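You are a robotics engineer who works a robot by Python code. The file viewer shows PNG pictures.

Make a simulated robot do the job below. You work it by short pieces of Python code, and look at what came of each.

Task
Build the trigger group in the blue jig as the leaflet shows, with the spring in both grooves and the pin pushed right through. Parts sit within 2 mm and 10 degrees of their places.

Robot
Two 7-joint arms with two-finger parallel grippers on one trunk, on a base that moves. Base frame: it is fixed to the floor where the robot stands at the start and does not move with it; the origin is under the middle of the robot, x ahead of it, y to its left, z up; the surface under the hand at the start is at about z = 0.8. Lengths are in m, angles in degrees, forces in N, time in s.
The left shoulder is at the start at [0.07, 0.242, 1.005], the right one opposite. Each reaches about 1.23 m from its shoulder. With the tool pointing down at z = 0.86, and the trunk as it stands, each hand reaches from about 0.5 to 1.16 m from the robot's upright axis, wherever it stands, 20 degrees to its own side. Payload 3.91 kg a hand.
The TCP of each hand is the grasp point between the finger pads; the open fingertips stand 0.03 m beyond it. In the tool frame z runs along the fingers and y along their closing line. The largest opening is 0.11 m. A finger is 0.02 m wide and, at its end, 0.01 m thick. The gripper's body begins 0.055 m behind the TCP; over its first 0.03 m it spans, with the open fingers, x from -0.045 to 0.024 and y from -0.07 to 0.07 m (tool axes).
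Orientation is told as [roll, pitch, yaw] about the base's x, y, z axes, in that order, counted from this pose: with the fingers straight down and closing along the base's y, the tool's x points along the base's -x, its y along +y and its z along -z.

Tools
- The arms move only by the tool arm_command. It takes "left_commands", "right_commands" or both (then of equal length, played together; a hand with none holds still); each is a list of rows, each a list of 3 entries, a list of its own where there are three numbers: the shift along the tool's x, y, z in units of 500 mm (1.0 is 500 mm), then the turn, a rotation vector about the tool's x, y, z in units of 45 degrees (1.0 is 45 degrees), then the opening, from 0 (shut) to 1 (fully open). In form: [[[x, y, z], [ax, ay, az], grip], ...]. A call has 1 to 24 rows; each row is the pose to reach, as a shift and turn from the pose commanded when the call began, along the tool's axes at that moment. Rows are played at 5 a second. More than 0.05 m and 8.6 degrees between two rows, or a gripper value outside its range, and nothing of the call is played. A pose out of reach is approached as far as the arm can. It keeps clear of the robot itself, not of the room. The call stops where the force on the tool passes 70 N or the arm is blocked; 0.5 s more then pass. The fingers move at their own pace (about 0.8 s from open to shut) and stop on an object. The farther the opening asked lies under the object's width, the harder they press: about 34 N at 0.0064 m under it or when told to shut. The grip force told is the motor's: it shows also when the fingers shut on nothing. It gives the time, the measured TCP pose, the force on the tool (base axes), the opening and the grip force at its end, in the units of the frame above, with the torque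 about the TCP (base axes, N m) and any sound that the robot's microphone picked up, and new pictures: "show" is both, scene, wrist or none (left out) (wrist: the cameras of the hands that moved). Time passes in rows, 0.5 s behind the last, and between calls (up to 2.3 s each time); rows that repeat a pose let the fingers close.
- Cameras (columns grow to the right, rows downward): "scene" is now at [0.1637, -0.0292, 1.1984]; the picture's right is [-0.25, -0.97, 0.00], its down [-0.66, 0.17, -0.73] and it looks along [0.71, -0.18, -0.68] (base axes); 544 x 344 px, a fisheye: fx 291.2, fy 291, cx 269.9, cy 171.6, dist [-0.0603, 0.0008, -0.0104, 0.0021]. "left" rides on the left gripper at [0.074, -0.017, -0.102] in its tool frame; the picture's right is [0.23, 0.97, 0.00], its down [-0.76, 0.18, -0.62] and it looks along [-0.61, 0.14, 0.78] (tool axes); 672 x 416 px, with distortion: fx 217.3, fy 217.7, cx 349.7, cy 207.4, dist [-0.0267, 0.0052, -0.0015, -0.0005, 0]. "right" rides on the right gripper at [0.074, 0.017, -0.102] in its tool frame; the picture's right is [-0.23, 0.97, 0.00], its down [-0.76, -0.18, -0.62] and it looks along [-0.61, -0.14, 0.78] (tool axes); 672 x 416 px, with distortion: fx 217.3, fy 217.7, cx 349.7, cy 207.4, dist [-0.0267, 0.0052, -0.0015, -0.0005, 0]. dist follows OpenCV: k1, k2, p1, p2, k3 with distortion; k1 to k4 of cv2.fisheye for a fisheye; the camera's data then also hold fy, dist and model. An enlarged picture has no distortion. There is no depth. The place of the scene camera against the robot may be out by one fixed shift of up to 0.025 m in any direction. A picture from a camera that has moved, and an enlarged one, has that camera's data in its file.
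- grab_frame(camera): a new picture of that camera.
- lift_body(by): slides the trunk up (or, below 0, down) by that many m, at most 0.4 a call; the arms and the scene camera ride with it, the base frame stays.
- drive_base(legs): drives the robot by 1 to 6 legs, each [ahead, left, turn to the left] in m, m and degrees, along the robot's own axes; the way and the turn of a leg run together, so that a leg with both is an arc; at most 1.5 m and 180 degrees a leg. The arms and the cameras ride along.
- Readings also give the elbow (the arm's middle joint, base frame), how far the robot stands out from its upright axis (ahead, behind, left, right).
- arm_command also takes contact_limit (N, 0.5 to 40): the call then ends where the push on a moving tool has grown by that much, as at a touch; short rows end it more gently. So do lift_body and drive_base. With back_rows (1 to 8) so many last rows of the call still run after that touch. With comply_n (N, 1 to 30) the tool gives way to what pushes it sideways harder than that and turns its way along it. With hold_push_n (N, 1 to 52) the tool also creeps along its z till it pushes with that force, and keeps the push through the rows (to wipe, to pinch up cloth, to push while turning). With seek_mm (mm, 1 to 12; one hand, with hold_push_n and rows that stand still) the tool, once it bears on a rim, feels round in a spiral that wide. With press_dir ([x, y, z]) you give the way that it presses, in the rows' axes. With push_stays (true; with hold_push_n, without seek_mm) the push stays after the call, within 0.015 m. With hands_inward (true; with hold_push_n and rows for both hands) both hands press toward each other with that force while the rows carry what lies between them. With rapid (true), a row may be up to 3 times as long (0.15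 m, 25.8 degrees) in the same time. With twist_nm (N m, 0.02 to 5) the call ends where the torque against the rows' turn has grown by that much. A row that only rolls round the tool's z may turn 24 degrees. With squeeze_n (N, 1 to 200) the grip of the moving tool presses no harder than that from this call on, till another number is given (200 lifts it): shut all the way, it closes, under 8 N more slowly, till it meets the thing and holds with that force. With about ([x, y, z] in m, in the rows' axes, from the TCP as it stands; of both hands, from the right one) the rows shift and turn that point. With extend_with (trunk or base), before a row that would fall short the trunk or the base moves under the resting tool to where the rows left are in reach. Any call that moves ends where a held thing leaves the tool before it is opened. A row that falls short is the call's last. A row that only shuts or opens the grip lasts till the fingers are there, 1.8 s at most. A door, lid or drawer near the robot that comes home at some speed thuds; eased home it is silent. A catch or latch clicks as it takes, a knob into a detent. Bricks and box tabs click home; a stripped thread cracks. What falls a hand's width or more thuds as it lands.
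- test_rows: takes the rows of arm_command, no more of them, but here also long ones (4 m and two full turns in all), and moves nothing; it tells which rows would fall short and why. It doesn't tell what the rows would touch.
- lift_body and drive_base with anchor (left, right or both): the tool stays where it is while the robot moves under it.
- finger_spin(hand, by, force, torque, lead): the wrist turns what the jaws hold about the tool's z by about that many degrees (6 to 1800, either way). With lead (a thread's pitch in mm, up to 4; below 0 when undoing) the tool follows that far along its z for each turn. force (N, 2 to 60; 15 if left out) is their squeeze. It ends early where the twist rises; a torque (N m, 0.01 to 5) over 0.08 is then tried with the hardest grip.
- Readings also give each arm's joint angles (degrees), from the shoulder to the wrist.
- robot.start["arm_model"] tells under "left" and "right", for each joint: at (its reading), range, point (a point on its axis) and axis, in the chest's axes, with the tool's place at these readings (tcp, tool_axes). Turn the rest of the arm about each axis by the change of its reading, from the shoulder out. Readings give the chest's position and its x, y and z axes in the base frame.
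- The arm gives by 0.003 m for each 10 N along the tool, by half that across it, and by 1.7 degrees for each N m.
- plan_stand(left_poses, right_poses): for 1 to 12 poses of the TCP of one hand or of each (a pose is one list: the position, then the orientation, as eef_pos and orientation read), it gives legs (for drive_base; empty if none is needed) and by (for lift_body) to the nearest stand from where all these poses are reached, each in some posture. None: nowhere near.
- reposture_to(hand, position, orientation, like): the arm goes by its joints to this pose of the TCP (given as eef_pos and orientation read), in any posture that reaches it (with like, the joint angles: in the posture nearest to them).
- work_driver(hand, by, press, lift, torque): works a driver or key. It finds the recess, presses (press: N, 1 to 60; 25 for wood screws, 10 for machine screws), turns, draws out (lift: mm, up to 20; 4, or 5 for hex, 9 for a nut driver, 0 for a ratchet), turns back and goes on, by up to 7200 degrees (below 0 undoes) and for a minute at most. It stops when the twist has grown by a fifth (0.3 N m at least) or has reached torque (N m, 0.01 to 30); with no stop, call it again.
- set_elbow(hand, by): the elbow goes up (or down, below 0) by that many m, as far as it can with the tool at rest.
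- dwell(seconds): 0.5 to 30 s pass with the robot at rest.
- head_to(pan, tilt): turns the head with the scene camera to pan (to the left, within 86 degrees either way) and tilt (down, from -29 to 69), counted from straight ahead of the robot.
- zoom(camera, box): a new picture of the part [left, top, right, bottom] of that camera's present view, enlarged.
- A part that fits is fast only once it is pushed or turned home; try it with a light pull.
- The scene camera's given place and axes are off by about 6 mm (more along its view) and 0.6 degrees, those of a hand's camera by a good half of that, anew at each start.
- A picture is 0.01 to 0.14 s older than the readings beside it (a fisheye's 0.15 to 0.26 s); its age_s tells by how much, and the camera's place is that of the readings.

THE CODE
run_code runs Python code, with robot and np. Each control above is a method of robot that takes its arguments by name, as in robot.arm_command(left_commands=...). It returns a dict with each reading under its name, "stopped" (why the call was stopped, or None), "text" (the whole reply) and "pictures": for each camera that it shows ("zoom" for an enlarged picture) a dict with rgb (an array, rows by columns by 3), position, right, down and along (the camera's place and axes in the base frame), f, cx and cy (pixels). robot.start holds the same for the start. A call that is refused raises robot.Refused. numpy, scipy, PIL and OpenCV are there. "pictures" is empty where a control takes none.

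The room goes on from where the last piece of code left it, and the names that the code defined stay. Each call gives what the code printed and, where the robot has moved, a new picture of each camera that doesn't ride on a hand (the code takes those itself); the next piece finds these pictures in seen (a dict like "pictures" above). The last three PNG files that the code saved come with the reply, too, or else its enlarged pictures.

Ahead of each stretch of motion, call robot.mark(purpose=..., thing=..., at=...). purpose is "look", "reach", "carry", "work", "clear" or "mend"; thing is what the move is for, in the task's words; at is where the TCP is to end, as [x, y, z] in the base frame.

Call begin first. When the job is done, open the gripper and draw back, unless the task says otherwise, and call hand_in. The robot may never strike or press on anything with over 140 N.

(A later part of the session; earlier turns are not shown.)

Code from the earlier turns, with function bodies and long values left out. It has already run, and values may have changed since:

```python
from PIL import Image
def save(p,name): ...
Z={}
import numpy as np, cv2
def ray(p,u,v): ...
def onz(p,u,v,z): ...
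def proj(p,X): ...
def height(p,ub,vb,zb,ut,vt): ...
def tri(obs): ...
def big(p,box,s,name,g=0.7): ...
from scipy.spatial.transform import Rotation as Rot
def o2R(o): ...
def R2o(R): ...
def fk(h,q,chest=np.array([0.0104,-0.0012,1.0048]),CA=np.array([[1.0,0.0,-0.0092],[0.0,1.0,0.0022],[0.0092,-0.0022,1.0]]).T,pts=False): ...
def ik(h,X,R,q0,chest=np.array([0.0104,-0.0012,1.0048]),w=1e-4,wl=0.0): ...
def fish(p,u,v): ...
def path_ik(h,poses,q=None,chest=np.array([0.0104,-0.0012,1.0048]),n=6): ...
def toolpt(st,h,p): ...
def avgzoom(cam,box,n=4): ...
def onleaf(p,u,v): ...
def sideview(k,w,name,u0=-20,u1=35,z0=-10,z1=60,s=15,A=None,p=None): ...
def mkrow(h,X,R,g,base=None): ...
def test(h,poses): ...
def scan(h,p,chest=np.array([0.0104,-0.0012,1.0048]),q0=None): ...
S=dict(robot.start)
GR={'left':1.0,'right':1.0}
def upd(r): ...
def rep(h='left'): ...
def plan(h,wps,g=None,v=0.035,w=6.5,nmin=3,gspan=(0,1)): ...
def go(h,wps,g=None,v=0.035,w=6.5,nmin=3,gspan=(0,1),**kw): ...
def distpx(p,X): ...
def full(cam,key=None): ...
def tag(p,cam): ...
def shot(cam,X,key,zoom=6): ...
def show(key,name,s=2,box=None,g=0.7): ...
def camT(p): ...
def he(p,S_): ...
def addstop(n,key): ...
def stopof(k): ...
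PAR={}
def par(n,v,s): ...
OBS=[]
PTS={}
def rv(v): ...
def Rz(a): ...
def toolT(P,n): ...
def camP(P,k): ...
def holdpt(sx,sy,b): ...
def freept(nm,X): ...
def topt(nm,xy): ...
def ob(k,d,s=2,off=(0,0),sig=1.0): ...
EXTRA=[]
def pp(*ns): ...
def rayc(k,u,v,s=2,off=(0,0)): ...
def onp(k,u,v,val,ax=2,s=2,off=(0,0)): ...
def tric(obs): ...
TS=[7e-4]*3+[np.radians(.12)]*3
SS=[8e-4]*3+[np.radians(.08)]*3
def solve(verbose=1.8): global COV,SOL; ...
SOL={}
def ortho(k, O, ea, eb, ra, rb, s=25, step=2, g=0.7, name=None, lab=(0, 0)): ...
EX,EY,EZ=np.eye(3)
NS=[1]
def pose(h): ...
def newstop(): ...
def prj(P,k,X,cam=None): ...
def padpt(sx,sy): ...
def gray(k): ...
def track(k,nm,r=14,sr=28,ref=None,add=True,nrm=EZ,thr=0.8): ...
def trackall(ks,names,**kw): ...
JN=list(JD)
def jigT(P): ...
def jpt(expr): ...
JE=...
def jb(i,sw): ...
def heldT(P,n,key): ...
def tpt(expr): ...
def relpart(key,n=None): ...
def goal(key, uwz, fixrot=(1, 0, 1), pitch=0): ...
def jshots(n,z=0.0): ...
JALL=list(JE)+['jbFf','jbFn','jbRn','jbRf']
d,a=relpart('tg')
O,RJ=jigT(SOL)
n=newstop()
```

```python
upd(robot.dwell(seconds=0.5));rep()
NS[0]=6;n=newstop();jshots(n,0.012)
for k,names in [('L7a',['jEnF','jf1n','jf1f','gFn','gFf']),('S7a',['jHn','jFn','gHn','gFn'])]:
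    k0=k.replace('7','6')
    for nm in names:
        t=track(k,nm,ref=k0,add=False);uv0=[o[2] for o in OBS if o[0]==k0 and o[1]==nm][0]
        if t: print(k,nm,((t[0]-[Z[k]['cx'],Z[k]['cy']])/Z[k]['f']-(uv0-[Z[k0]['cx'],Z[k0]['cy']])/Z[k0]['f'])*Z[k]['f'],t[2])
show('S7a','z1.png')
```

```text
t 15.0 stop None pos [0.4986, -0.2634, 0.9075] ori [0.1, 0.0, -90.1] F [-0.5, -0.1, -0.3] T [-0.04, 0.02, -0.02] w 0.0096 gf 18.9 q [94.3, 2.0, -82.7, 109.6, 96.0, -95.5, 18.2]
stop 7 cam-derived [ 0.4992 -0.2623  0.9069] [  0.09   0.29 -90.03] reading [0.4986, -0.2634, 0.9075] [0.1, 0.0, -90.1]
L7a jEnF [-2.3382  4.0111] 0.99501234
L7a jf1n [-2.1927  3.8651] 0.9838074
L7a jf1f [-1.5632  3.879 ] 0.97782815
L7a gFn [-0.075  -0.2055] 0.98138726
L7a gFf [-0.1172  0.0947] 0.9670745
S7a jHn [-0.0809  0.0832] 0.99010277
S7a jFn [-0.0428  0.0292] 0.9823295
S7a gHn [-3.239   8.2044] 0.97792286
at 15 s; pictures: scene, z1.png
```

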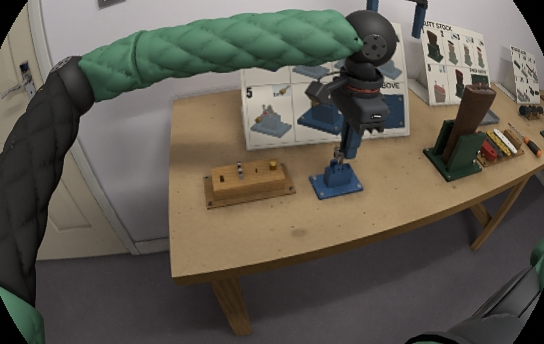

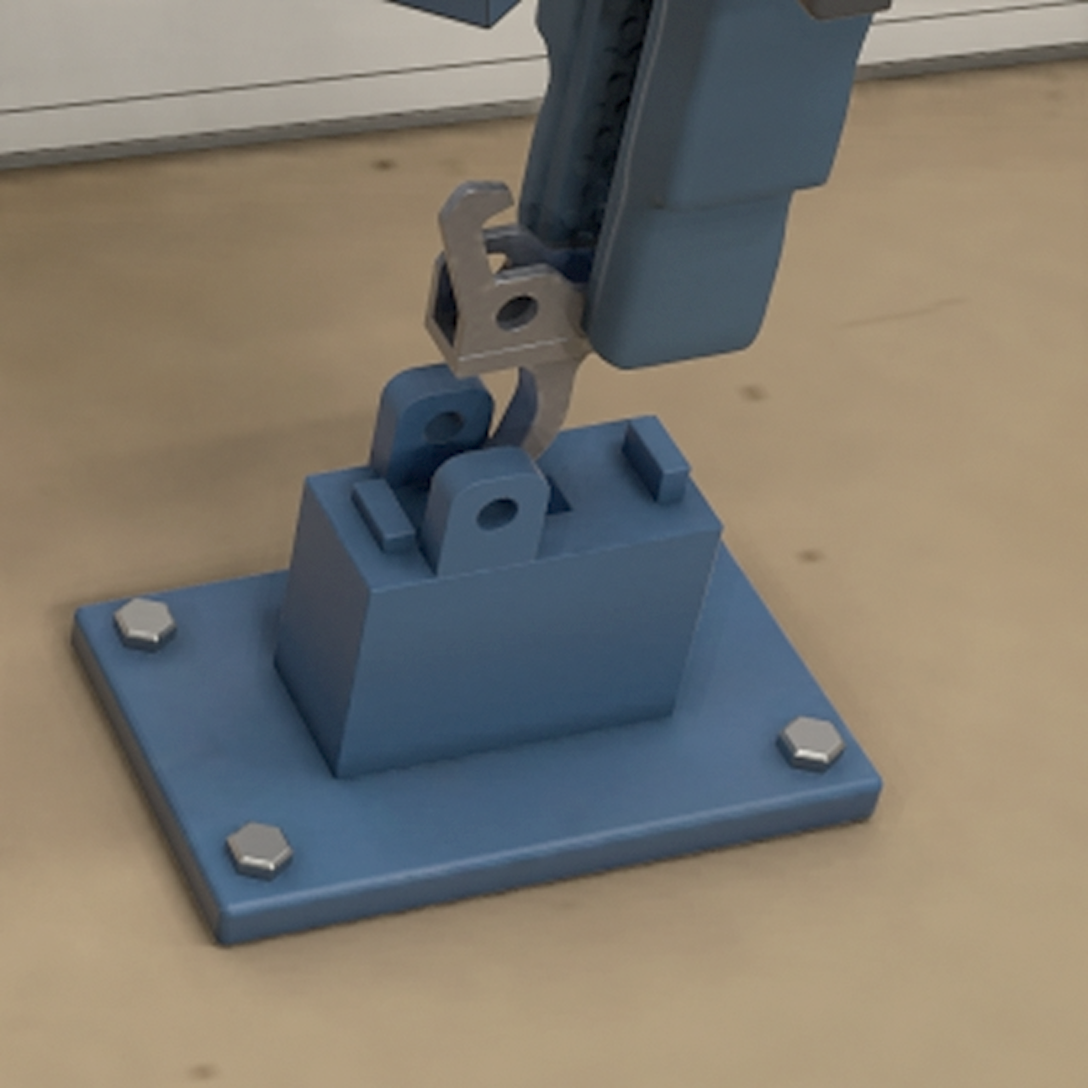

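```python
LAG={1:[0.9,0.37,0.25],2:[0.05,0,1],3:[0.08,0,1],5:[0.1,0.8,0.6],6:[0,0.07,1]}
TOOLPT=lambda nm: nm[0] in 'pgqdk' and nm!='knobT'
for n in LAG:
    par('lag%d'%n,[0.001,0,0],[0.0015,0.0002,0.0002] if n!=5 else [0.001,0.0005,0.0005])
    d=np.array(LAG[n])/np.linalg.norm(LAG[n]);e=np.cross(d,[0,1,0.1]);e/=np.linalg.norm(e);LAG[n]=np.c_[d,e,np.cross(d,e)]
    par('t%d'%n,np.r_[0.0008*d,0,0,0],[1e-3]*3+[np.radians(.15)]*3)
def ptw(P,k,nm):
    n=stopof(k);X=PTS[nm](P,n)
    if n in LAG and Z[k]['cam']=='scene' and TOOLPT(nm): X=X+LAG[n]@P['lag%d'%n]
    return X
def solve(verbose=1.8):
    global SOL,COV
    for k,nm,uv,sg in OBS:
        n=stopof(k)
        if 't%d'%n not in PAR: par('t%d'%n,np.zeros(6),TS)
        if Z[k]['cam']=='scene' and 's%d'%n not in PAR: par('s%d'%n,np.zeros(6),SS)
    names=list(PAR);ix=np.cumsum([0]+[len(PAR[n][0]) for n in names])
    x0=np.concatenate([PAR[n][0] for n in names]);sg=np.concatenate([PAR[n][1] for n in names])
    x=np.concatenate([SOL[n] if n in SOL and len(SOL[n])==len(PAR[n][0]) else PAR[n][0] for n in names]).copy()
    un=lambda x:{n:x[ix[i]:ix[i+1]] for i,n in enumerate(names)}
    allo=np.arange(len(OBS));ost=np.array([stopof(o[0]) for o in OBS])
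    def fo(x,idx):
        P=un(x);C={k:camP(P,k) for k in set(OBS[i][0] for i in idx)}
        return np.array([(prj(P,OBS[i][0],ptw(P,OBS[i][0],OBS[i][1]),C[OBS[i][0]])-OBS[i][2])/OBS[i][3] for i in idx]).reshape(-1,2)
    fe=lambda x:np.concatenate([np.zeros(0)]+[np.atleast_1d(e(un(x))) for e in EXTRA])
    import re
    J=None
    for it in range(6):
        ro=fo(x,allo);re_=fe(x);r0=np.r_[ro.ravel(),(x-x0)/sg,re_]
        if it in(0,2):
            Jo=np.zeros((len(OBS),2,len(x)));Je=np.zeros((len(re_),len(x)))
            for j,nm in enumerate(names):
                m=re.fullmatch(r'(t|s|lag)(\d+)',nm);idx=allo[ost==int(m.group(2))] if m else allo
                for i in range(ix[j],ix[j+1]):
                    if sg[i]<2e-6: continue
                    y=x.copy();y[i]+=1e-6
                    if len(idx): Jo[idx,:,i]=(fo(y,idx)-ro[idx])/1e-6
                    if len(re_): Je[:,i]=(fe(y)-re_)/1e-6
            J=np.vstack([Jo.reshape(-1,len(x)),np.diag(1/sg),Je])
        w=np.ones(len(r0)) if it<2 else 1/np.sqrt(1+(r0/2.0)**2)
        x+=np.linalg.lstsq(J*np.sqrt(w)[:,None],-r0*np.sqrt(w),rcond=None)[0]
    SOL=un(x);COV=un(np.sqrt(np.diag(np.linalg.inv(J.T@J))))
    e=fo(x,allo);print('rms',e.std().round(2),'n',len(OBS))
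    for o,ee in zip(OBS,e):
        if np.abs(ee).max()>verbose: print('  ',o[0],o[1],ee.round(1))
import io,contextlib
def quiet(f,*a,**k):
    with contextlib.redirect_stdout(io.StringIO()): return f(*a,**k)
quiet(trackall,['L7a','L7c','S7a'],[j for j in JALL if j!='jHfi']+['gFn','gFf','gHn','gHfi','gBn','gBf'],thr=0.95,sr=20)
ob('S7a',{'gFn':(459,376)});ob('L4a',{'pFm':(600,407)})
print([(o[0],o[1]) for o in OBS if stopof(o[0])==7])
show('S4a','z1.png',4,[130,170,330,370]);show('S7a','z2.png',4,[190,70,430,310])
solve(1.8);d,a=relpart('tg');pp('t1','t2','t3','t4','t5','t6','t7','lag1','lag2','lag3','lag5','lag6','het','her','tb','td','tg','pad','hold','jig');print({k:float(v) for k,v in zip(JN,(SOL['jd']*1000).round(2))})
```

```text
[('L7a', 'jEnF'), ('L7a', 'jEfFi'), ('L7a', 'jf1n'), ('L7a', 'jf1f'), ('L7a', 'jf0fb'), ('L7a', 'js1n'), ('L7a', 'js0n'), ('L7a', 'js0f'), ('L7a', 'gFn'), ('L7a', 'gFf'), ('L7a', 'gHn'), ('L7a', 'gHfi'), ('L7a', 'gBf'), ('L7c', 'jFn'), ('L7c', 'jFfb'), ('L7c', 'jFnb'), ('S7a', 'jFf'), ('S7a', 'jFn'), ('S7a', 'jRn'), ('S7a', 'jFfb'), ('S7a', 'jFnb'), ('S7a', 'jRnb'), ('S7a', 'jHn'), ('S7a', 'jEnF'), ('S7a', 'jr0n'), ('S7a', 'jr1n'), ('S7a', 'jr0f'), ('S7a', 'jr0nb'), ('S7a', 'js1n'), ('S7a', 'jbFf'), ('S7a', 'jbFn'), ('S7a', 'jbRn'), ('S7a', 'gHn'), ('S7a', 'gFn')]
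rms 0.55 n 239
   L6a js0n [-0.3 -2. ]
   L7a js0n [-0.1 -1.9]
   L7a gHfi [ 0.5 -2. ]
tg in jig frame mm [ 0.94  0.17 28.98] deg [ 0.13 -1.08 -0.29]
t1 [-0.48  0.07 -0.85  1.99  2.12 -1.55] +- [0.48 0.46 0.46 1.64 2.04 1.32]
t2 [-0.59  0.38  1.96 -0.27 -0.14 -1.3 ] +- [0.39 0.42 0.41 1.75 2.15 1.36]
t3 [ 0.06  0.4   0.2  -0.8  -0.41  0.71] +- [0.39 0.42 0.42 2.19 2.3  1.6 ]
t4 [ 0.97  0.33  1.05  0.2  -0.09  0.73] +- [0.38 0.42 0.41 1.88 1.94 1.47]
t5 [ 0.45  0.08 -1.43 -0.08 -1.48 -0.33] +- [0.42 0.48 0.47 1.89 1.81 1.75]
t6 [-0.25 -0.53  0.86 -0.4   0.04  0.84] +- [0.42 0.48 0.51 1.92 1.93 1.89]
t7 [-0.02 -0.04  0.04 -1.27  0.34 -0.55] +- [0.4  0.47 0.46 1.74 1.73 1.82]
lag1 [-0.37  0.02  0.09] +- [0.43 0.2  0.18]
lag2 [-0.04  0.01 -0.25] +- [0.4  0.2  0.15]
lag3 [ 0.33  0.01 -0.05] +- [0.39 0.2  0.15]
lag5 [ 1.03  0.01 -0.25] +- [0.47 0.47 0.27]
lag6 [2.07 0.02 0.08] +- [0.5  0.19 0.16]
het [ 2.96 -1.33 -0.86] +- [0.37 0.26 0.5 ]
her [ 8.66 -4.51 -2.65] +- [1.39 1.93 1.28]
tb [ -0.69   3.05 -26.81] +- [0.67 0.05 0.5 ]
td [6.71 5.06 9.13 3.21] +- [0.16 0.04 0.22 0.07]
tg [ 18.77  -0.16  34.65   1.06 -22.63  -1.54] +- [ 0.31  0.09  0.62  2.98 18.95  3.46]
pad [ 9.61  0.76 30.08] +- [0.07 0.05 0.29]
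hold [538.42 -83.92 834.56   1.32  29.64  65.26  27.  ] +- [   0.41    0.37    0.71    1.66    0.11    0.22 1000.  ]
jig [ 498.94 -242.49  843.34    2.36] +- [0.41 0.53 0.7  1.94]
{'u0': -15.69, 'u1': 33.32, 'bw': 11.23, 'H': 35.33, 'eu': 6.68, 'hh': 10.2, 'ew': 5.81, 'et': 15.6, 'f0': -11.6, 'f1': -7.36, 'fw': 5.36, 'fh': 2.5, 'r0': 26.85, 'r1': 30.4, 'rw': 5.37, 'rh': 5.67, 's0': -1.9, 's1': 15.72, 'sw': 3.73}
at 15 s; pictures: z1.png, z2.png
```

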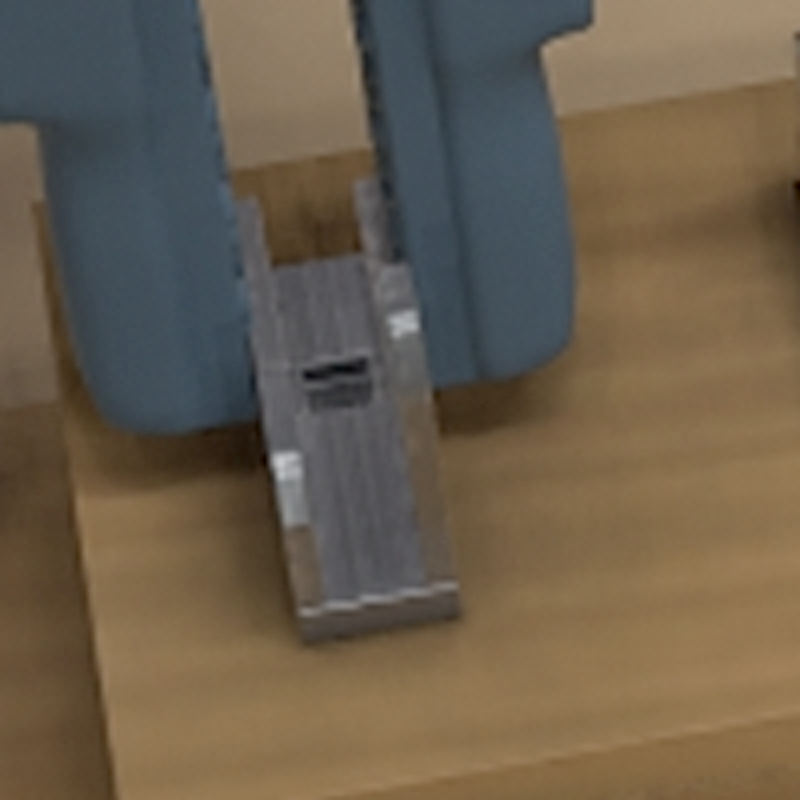

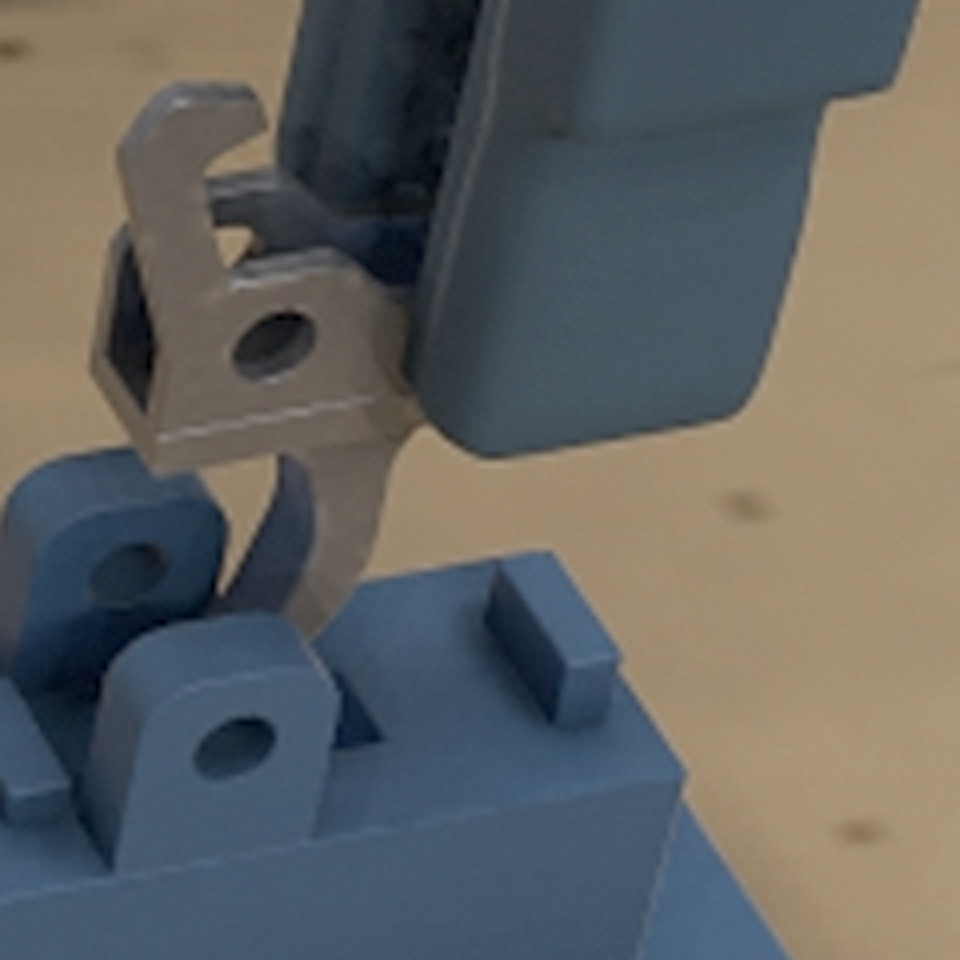

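```python
ob('S4a',{'gFn':(461,618),'gFf':(305,643)},s=4,off=(130,170))
solve(2.2);d,a=relpart('tg');pp('tg','td')
def settle():
    upd(robot.dwell(seconds=0.5));print('settled F',S['left_contact_force'],'w',S['left_gripper_width'],'gf',S['left_grip_force']);return newstop()
go('left',[goal('tg',[0.3,0,21],fixrot=(0,0,0)),goal('tg',[0.1,0,0.6],fixrot=(0,0,0))],v=0.003,contact_limit=3)
n=settle();jshots(n,0.0)
quiet(trackall,['L8a','L8c','S8a'],[j for j in JALL if j!='jHfi']+['gFn','gFf','gHn','gHfi'],thr=0.95,sr=20)
print([(o[0],o[1]) for o in OBS if stopof(o[0])==8])
show('L8a','z1.png');show('S8a','z2.png',4,[140,120,400,360])
```

```text
rms 0.55 n 241
tg in jig frame mm [ 0.98  0.19 28.88] deg [ 0.12 -1.08 -0.3 ]
tg [ 18.69  -0.13  34.86   0.85 -22.52  -1.83] +- [ 0.3   0.08  0.58  2.95 18.91  3.45]
td [6.72 5.07 9.16 3.22] +- [0.16 0.04 0.21 0.07]
t 18.3 stop stopped in row 11 (left hand): the force on the tool changed by as much as was asked; the commanded pose now lies on the row's line, as far along as the tool got pos [0.4993, -0.2636, 0.8806] ori [0.1, 0.0, -90.1] F [-0.8, -1.5, 1.6] T [-0.02, 0.02, -0.05] w 0.0096 gf 18.7 q [92.6, 2.1, -84.4, 110.2, 93.9, -94.3, 18.3]
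  | left joints allow a turn about the tool's z of: [190.0, -150.0]
  | stopped in row 11 (left hand): the force on the tool changed by as much as was asked; the commanded pose now lies on the row's line, as far along as the tool got
settled F [0.1, -0.8, 2.1] w 0.0096 gf 18.9
stop 8 cam-derived [ 0.4982 -0.262   0.8787] [ -0.11   0.19 -89.96] reading [0.4993, -0.2636, 0.8806] [0.1, 0.0, -90.1]
[('L8a', 'jFf'), ('L8a', 'jEnF'), ('L8a', 'jf0fb'), ('L8a', 'gHfi'), ('L8c', 'jFfb'), ('L8c', 'jFnb'), ('S8a', 'jFn'), ('S8a', 'jRn'), ('S8a', 'jFfb'), ('S8a', 'jFnb'), ('S8a', 'jRnb'), ('S8a', 'jHn'), ('S8a', 'jEnF'), ('S8a', 'jbFf'), ('S8a', 'jbFn'), ('S8a', 'jbRn'), ('S8a', 'gHn')]
at 19 s; pictures: scene, z1.png, z2.png
```

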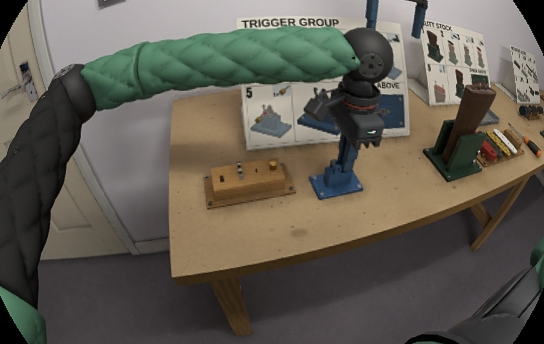

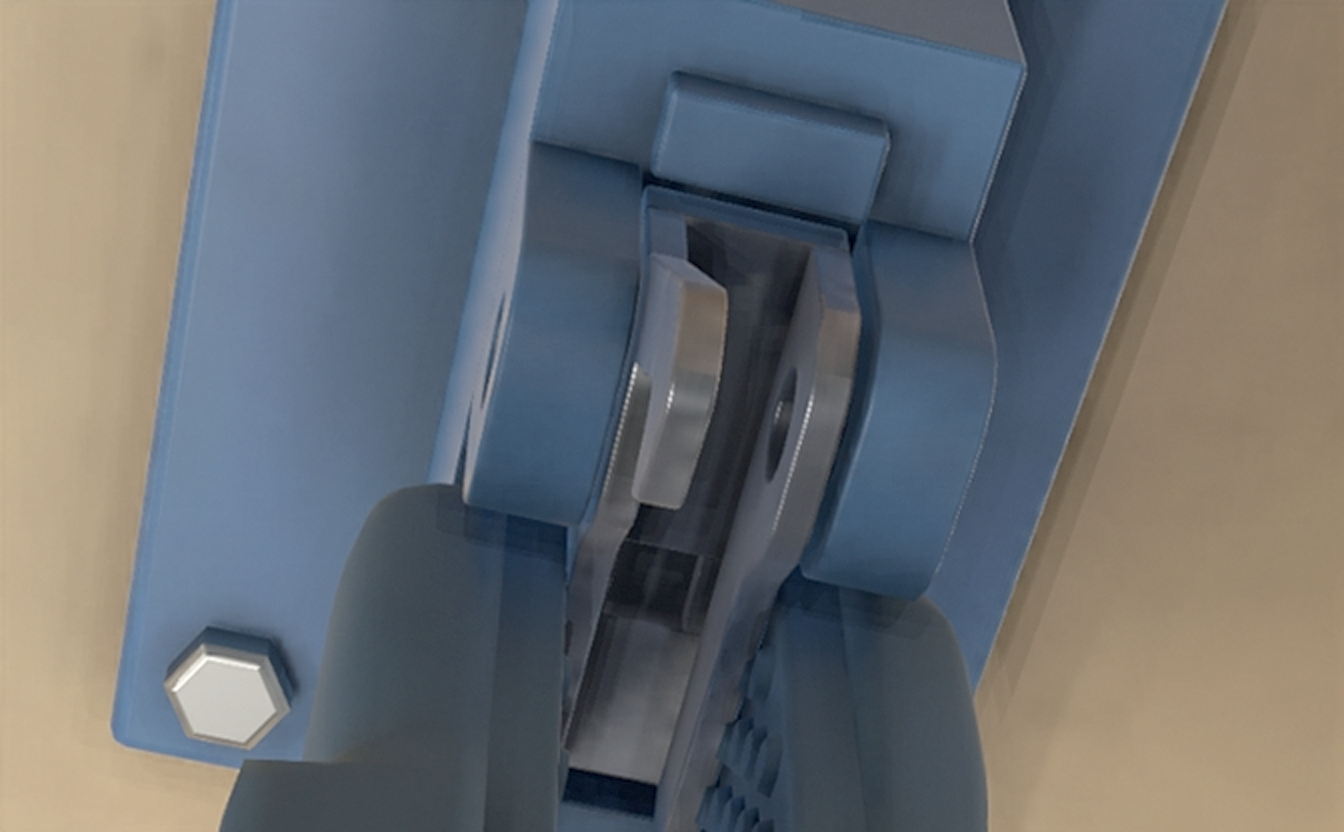

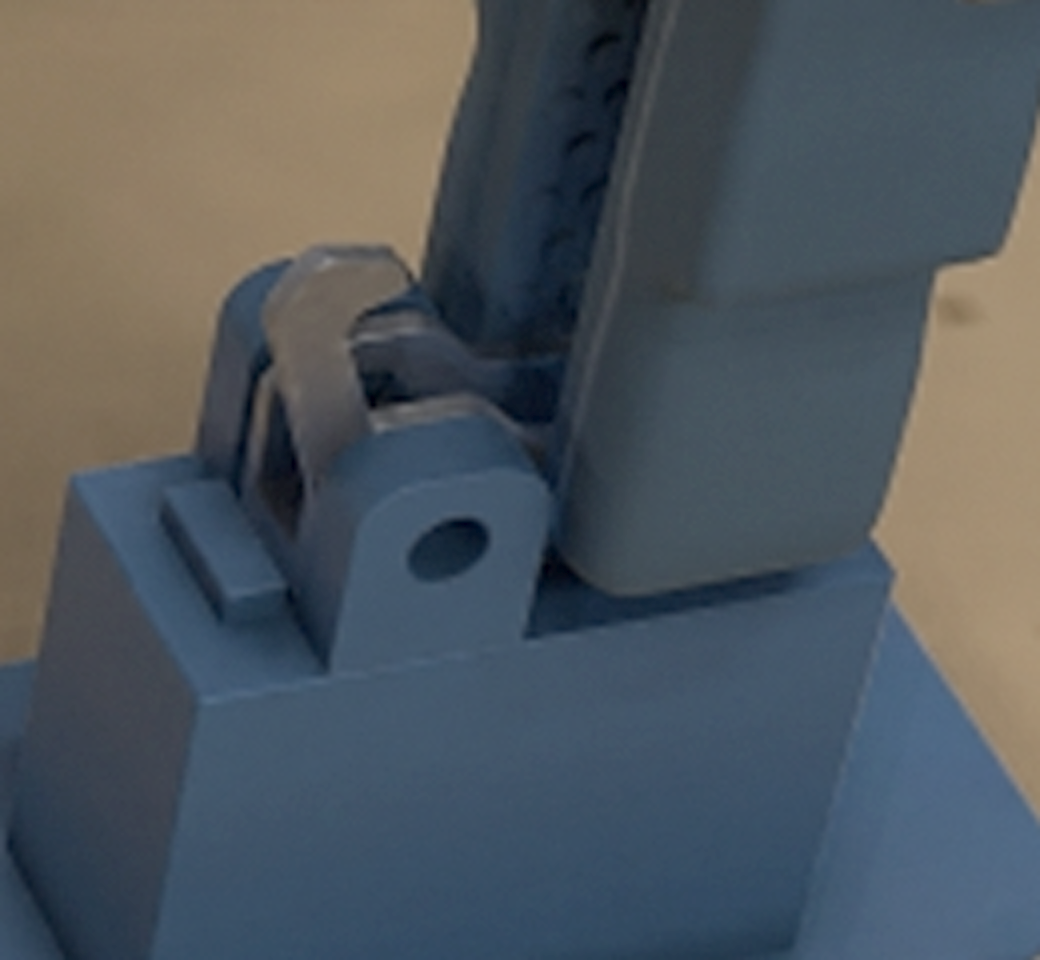

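```python
OBS[:]=[o for o in OBS if not(o[0]=='S8a' and o[1]=='gHn')]
ob('L8a',{'gFn':(647,184),'gFf':(848,231),'jf0nb':(675,71),'jbRn':(226,698),'jEfF':(972,241)})
solve(2.0);d,a=relpart('tg');pp('t8')
O,RJ=jigT(SOL)
X,R=pose('left');print('tip',RJ.T@(X+R@[0,0,0.03]-O)*1000)
Image.fromarray(np.vstack([ortho('L8a',O+[0,0,dz],RJ[:,0],RJ[:,1],(-14,32),(-8,8),s=28) for dz in (0.0025,0.0040)])).save('z1.png')
Image.fromarray(np.hstack([ortho('S8a',O+RJ@[0,dw,0],RJ[:,0],EZ,(-16,16),(-2,34),s=20) for dw in (-0.0053,0.0032)])).save('z2.png')
```

```text
rms 0.58 n 262
   L8a jFf [2.  1.9]
tg in jig frame mm [ 0.79 -0.22  0.55] deg [-0.01 -1.07 -0.26]
t8 [ 0.49 -0.08 -0.04 -0.18 -1.02 -0.45] +- [0.35 0.39 0.43 1.64 1.68 1.62]
tip [19.5215 -0.1173  5.2665]
at 19 s; pictures: z1.png, z2.png
```

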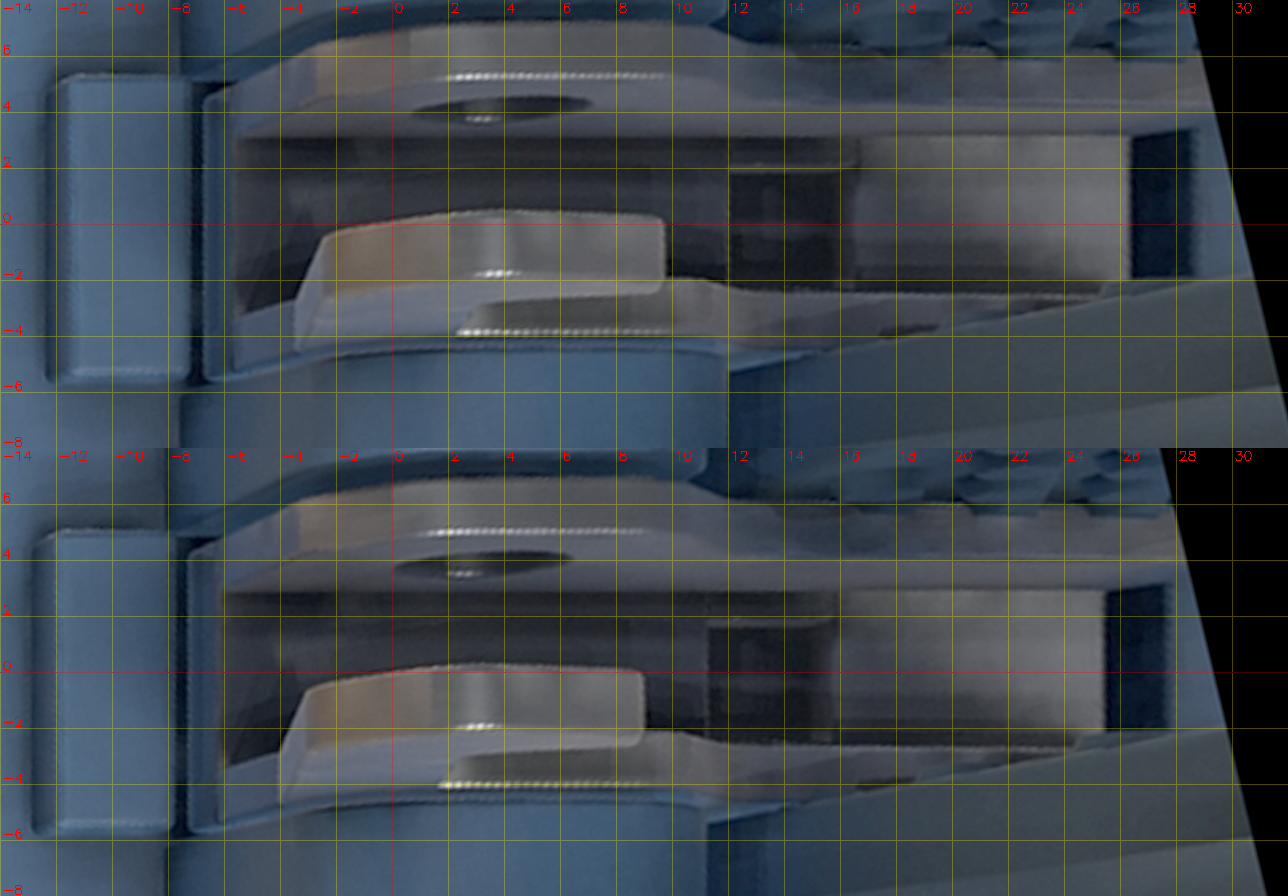

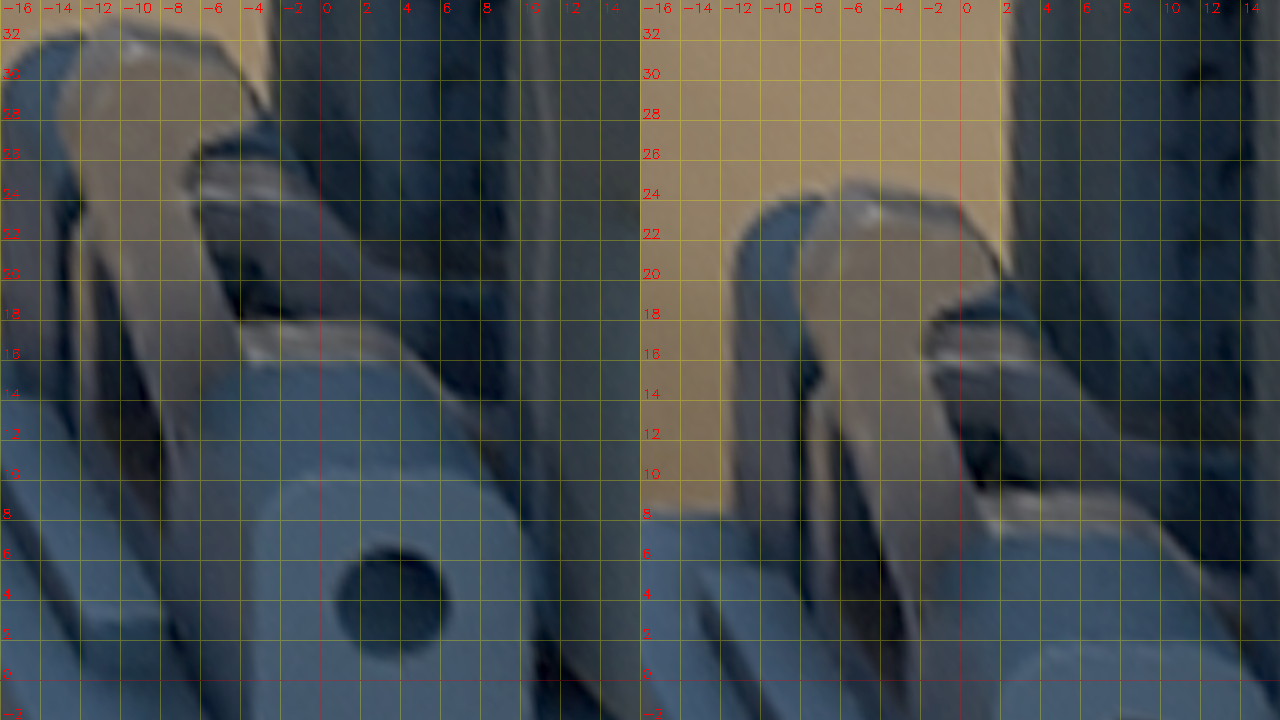

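```python
X,R=pose('left');O,RJ=jigT(SOL)
Xn=X+RJ@[-0.0007,0.0002,0.0004]
robot.mark(purpose='carry',thing='trigger',at=list(Xn))
upd(robot.arm_command(left_commands=[mkrow('left',Xn,R,0,base=(X,R))]));rep()
robot.mark(purpose='clear',thing='trigger',at=list(Xn+[0,0,0.03]))
upd(robot.arm_command(left_commands=[[[0,0,0],[0,0,0],0.15]]));GR['left']=0.15;rep()
n=settle();jshots(n,0.0)
quiet(trackall,['L9a','L9c','S9a'],[j for j in JALL if j not in('jHfi',)],thr=0.95,sr=20)
print([(o[0],o[1]) for o in OBS if stopof(o[0])==9])
solve(2.2)
O,RJ=jigT(SOL)
X,R=pose('left');print('tip',RJ.T@(X+R@[0,0,0.03]-O)*1000)
show('L9a','z1.png')
Image.fromarray(np.vstack([ortho('L9a',O+[0,0,dz],RJ[:,0],RJ[:,1],(-14,32),(-8,8),s=28) for dz in (0.0025,0.0040)])).save('z2.png')
Image.fromarray(np.hstack([ortho('S9a',O+RJ@[0,dw,0],RJ[:,0],EZ,(-16,16),(-2,34),s=20) for dw in (-0.0053,0.0032)])).save('z3.png')
```

```text
t 19.2 stop None pos [0.4996, -0.2632, 0.8809] ori [0.1, 0.0, -90.1] F [0.0, 0.6, 0.7] T [-0.02, 0.05, -0.03] w 0.0096 gf 18.5 q [92.7, 2.1, -84.4, 110.2, 93.9, -94.4, 18.3]
  | left joints allow a turn about the tool's z of: [190.0, -150.0]
t 19.7 stop None pos [0.4993, -0.2626, 0.882] ori [0.0, 0.1, -90.1] F [0.3, 0.4, 0.1] T [0.03, -0.02, 0.01] w 0.0165 gf 0.0 q [92.7, 2.2, -84.3, 110.1, 94.0, -94.4, 18.2]
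  | left joints allow a turn about the tool's z of: [190.0, -150.0]
settled F [0.2, 0.0, 0.5] w 0.0165 gf 0.1
stop 9 cam-derived [ 0.4997 -0.2618  0.8798] [  0.01   0.27 -89.87] reading [0.4993, -0.2627, 0.882] [0.0, 0.1, -90.1]
[('L9a', 'jFf'), ('L9a', 'jEnF'), ('L9a', 'jEfF'), ('L9a', 'jf0nb'), ('L9a', 'jf0fb'), ('L9c', 'jFfb'), ('L9c', 'jFnb'), ('S9a', 'jFf'), ('S9a', 'jFn'), ('S9a', 'jFfb'), ('S9a', 'jFnb'), ('S9a', 'jRnb'), ('S9a', 'jHn'), ('S9a', 'jEnF'), ('S9a', 'jbFf'), ('S9a', 'jbFn'), ('S9a', 'jbRn')]
rms 0.59 n 279
tip [18.6721  0.4719  6.5102]
at 20 s; pictures: scene, z1.png, z2.png, z3.png
```

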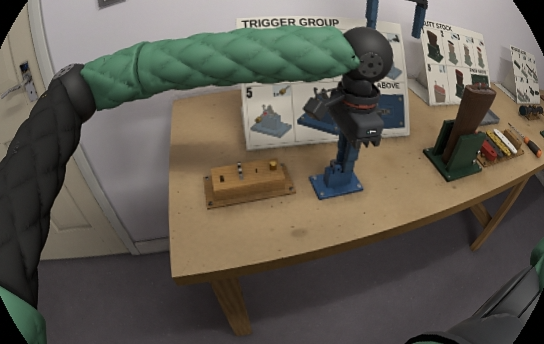

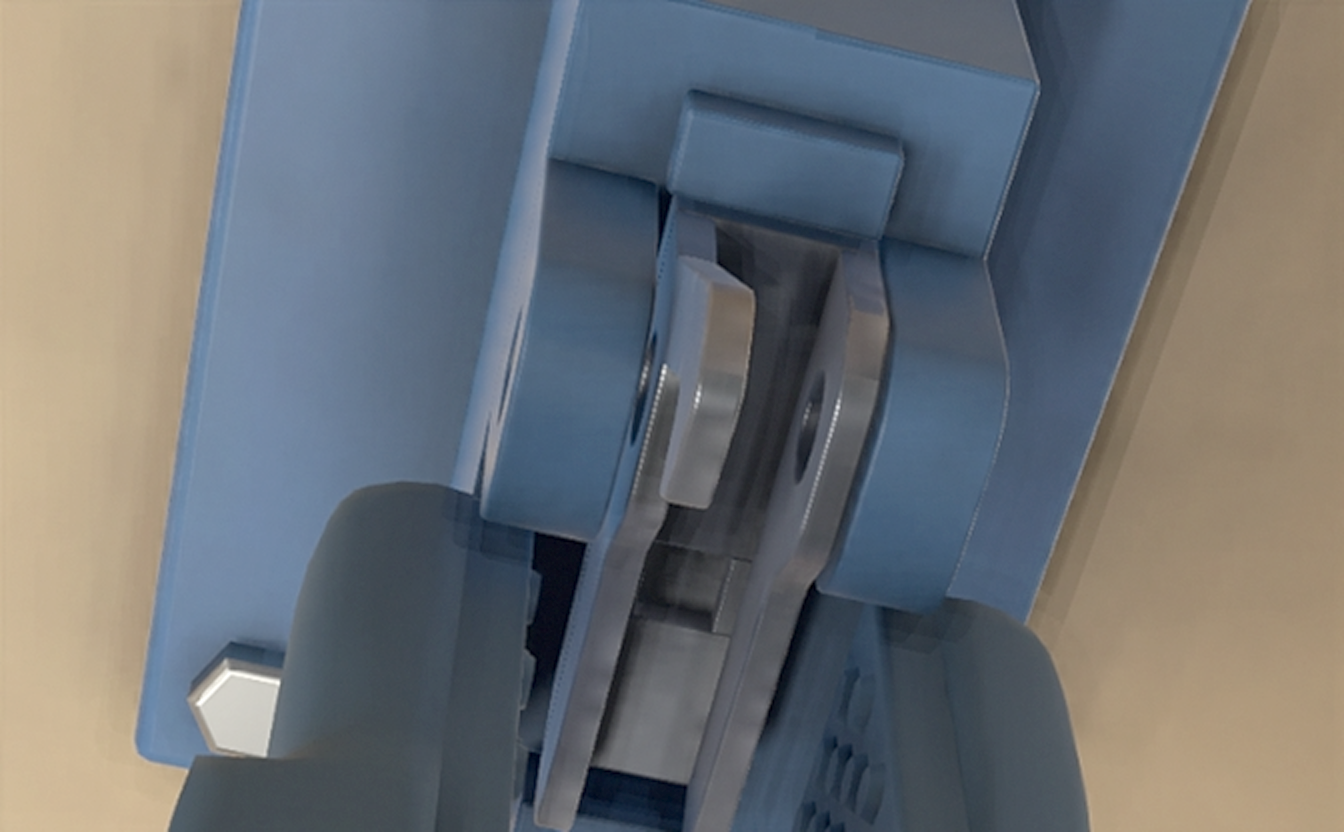

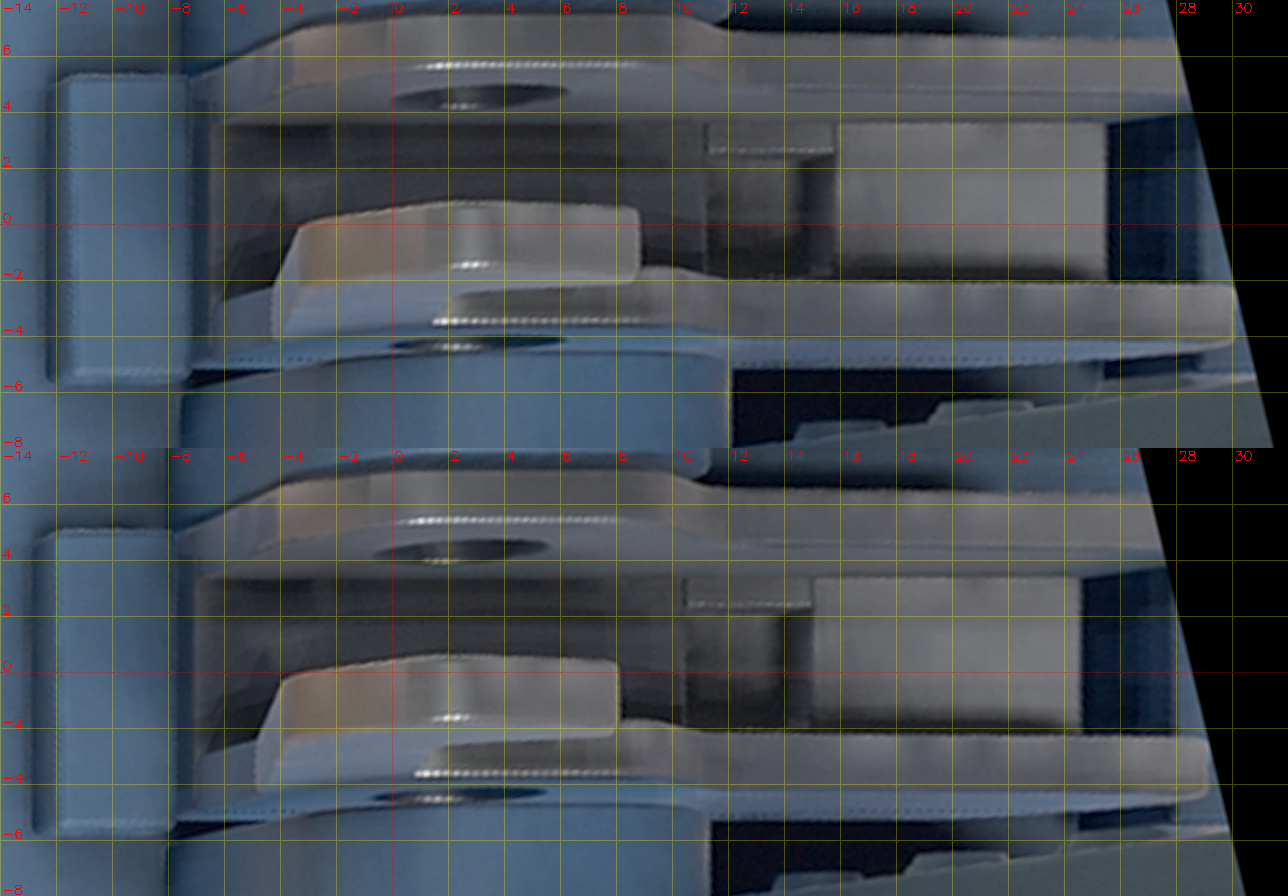

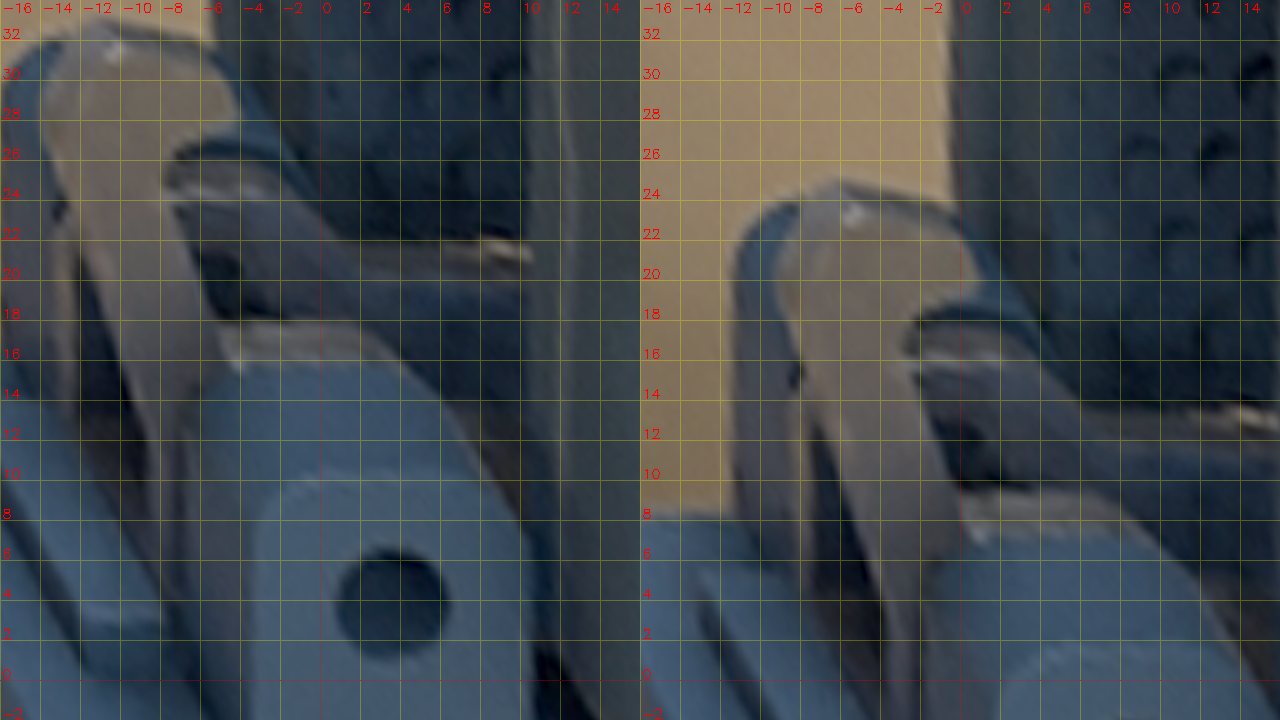

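```python
X,R=pose('left');SP=SOL['sprT'].copy();print(SP)
G2=SP+[0,-0.0064,0.03-0.0022]
robot.mark(purpose='reach',thing='spring',at=list(G2))
wps=[(X+[0,0,0.026],R),(X+[0.008,0.03,0.040],None),(G2+[-0.006,-0.025,0.038],None),(G2+[0,0,0.0065],[0,0,-90])]
go('left',wps,g=0.09,v=0.018,gspan=(0.35,0.7))
n=settle();print(G2+[0,0,0.0065])
def hshots(n,C):
    shot('left',C,'L%da'%n);shot('left',[0.535,-0.07,0.84],'L%db'%n);shot('left',[0.51,-0.02,0.83],'L%dc'%n);shot('left',[0.57,-0.02,0.83],'L%dd'%n);shot('left',[0.51,-0.145,0.83],'L%de'%n);shot('scene',[0.54,-0.115,0.835],'S%db'%n)
hshots(n,SP+[0,-0.003,0]);O,RJ=jigT(SOL);shot('scene',O+RJ@[0.008,0,0.0],'S%da'%n)
show('L10a','z1.png');show('S10b','z2.png');show('S10a','z3.png',4,[140,120,400,360])
```

```text
[ 0.5384 -0.1017  0.8399]
t 23.4 stop None pos [0.537, -0.1086, 0.8737] ori [0.4, -0.2, -90.1] F [-0.5, 0.1, 0.5] T [-0.01, 0.0, 0.0] w 0.0096 gf 0.1 q [90.2, 19.5, -83.2, 121.0, 92.9, -95.6, 11.5]
  | left joints allow a turn about the tool's z of: [180.0, -160.0]
settled F [0.5, 0.2, -0.1] w 0.0096 gf 0.1
stop 10 cam-derived [ 0.5378 -0.1098  0.8738] [  0.34  -0.08 -90.01] reading [0.537, -0.1086, 0.8738] [0.4, -0.2, -90.1]
[ 0.5384 -0.1081  0.8742]
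at 24 s; pictures: scene, z1.png, z2.png, z3.png
```

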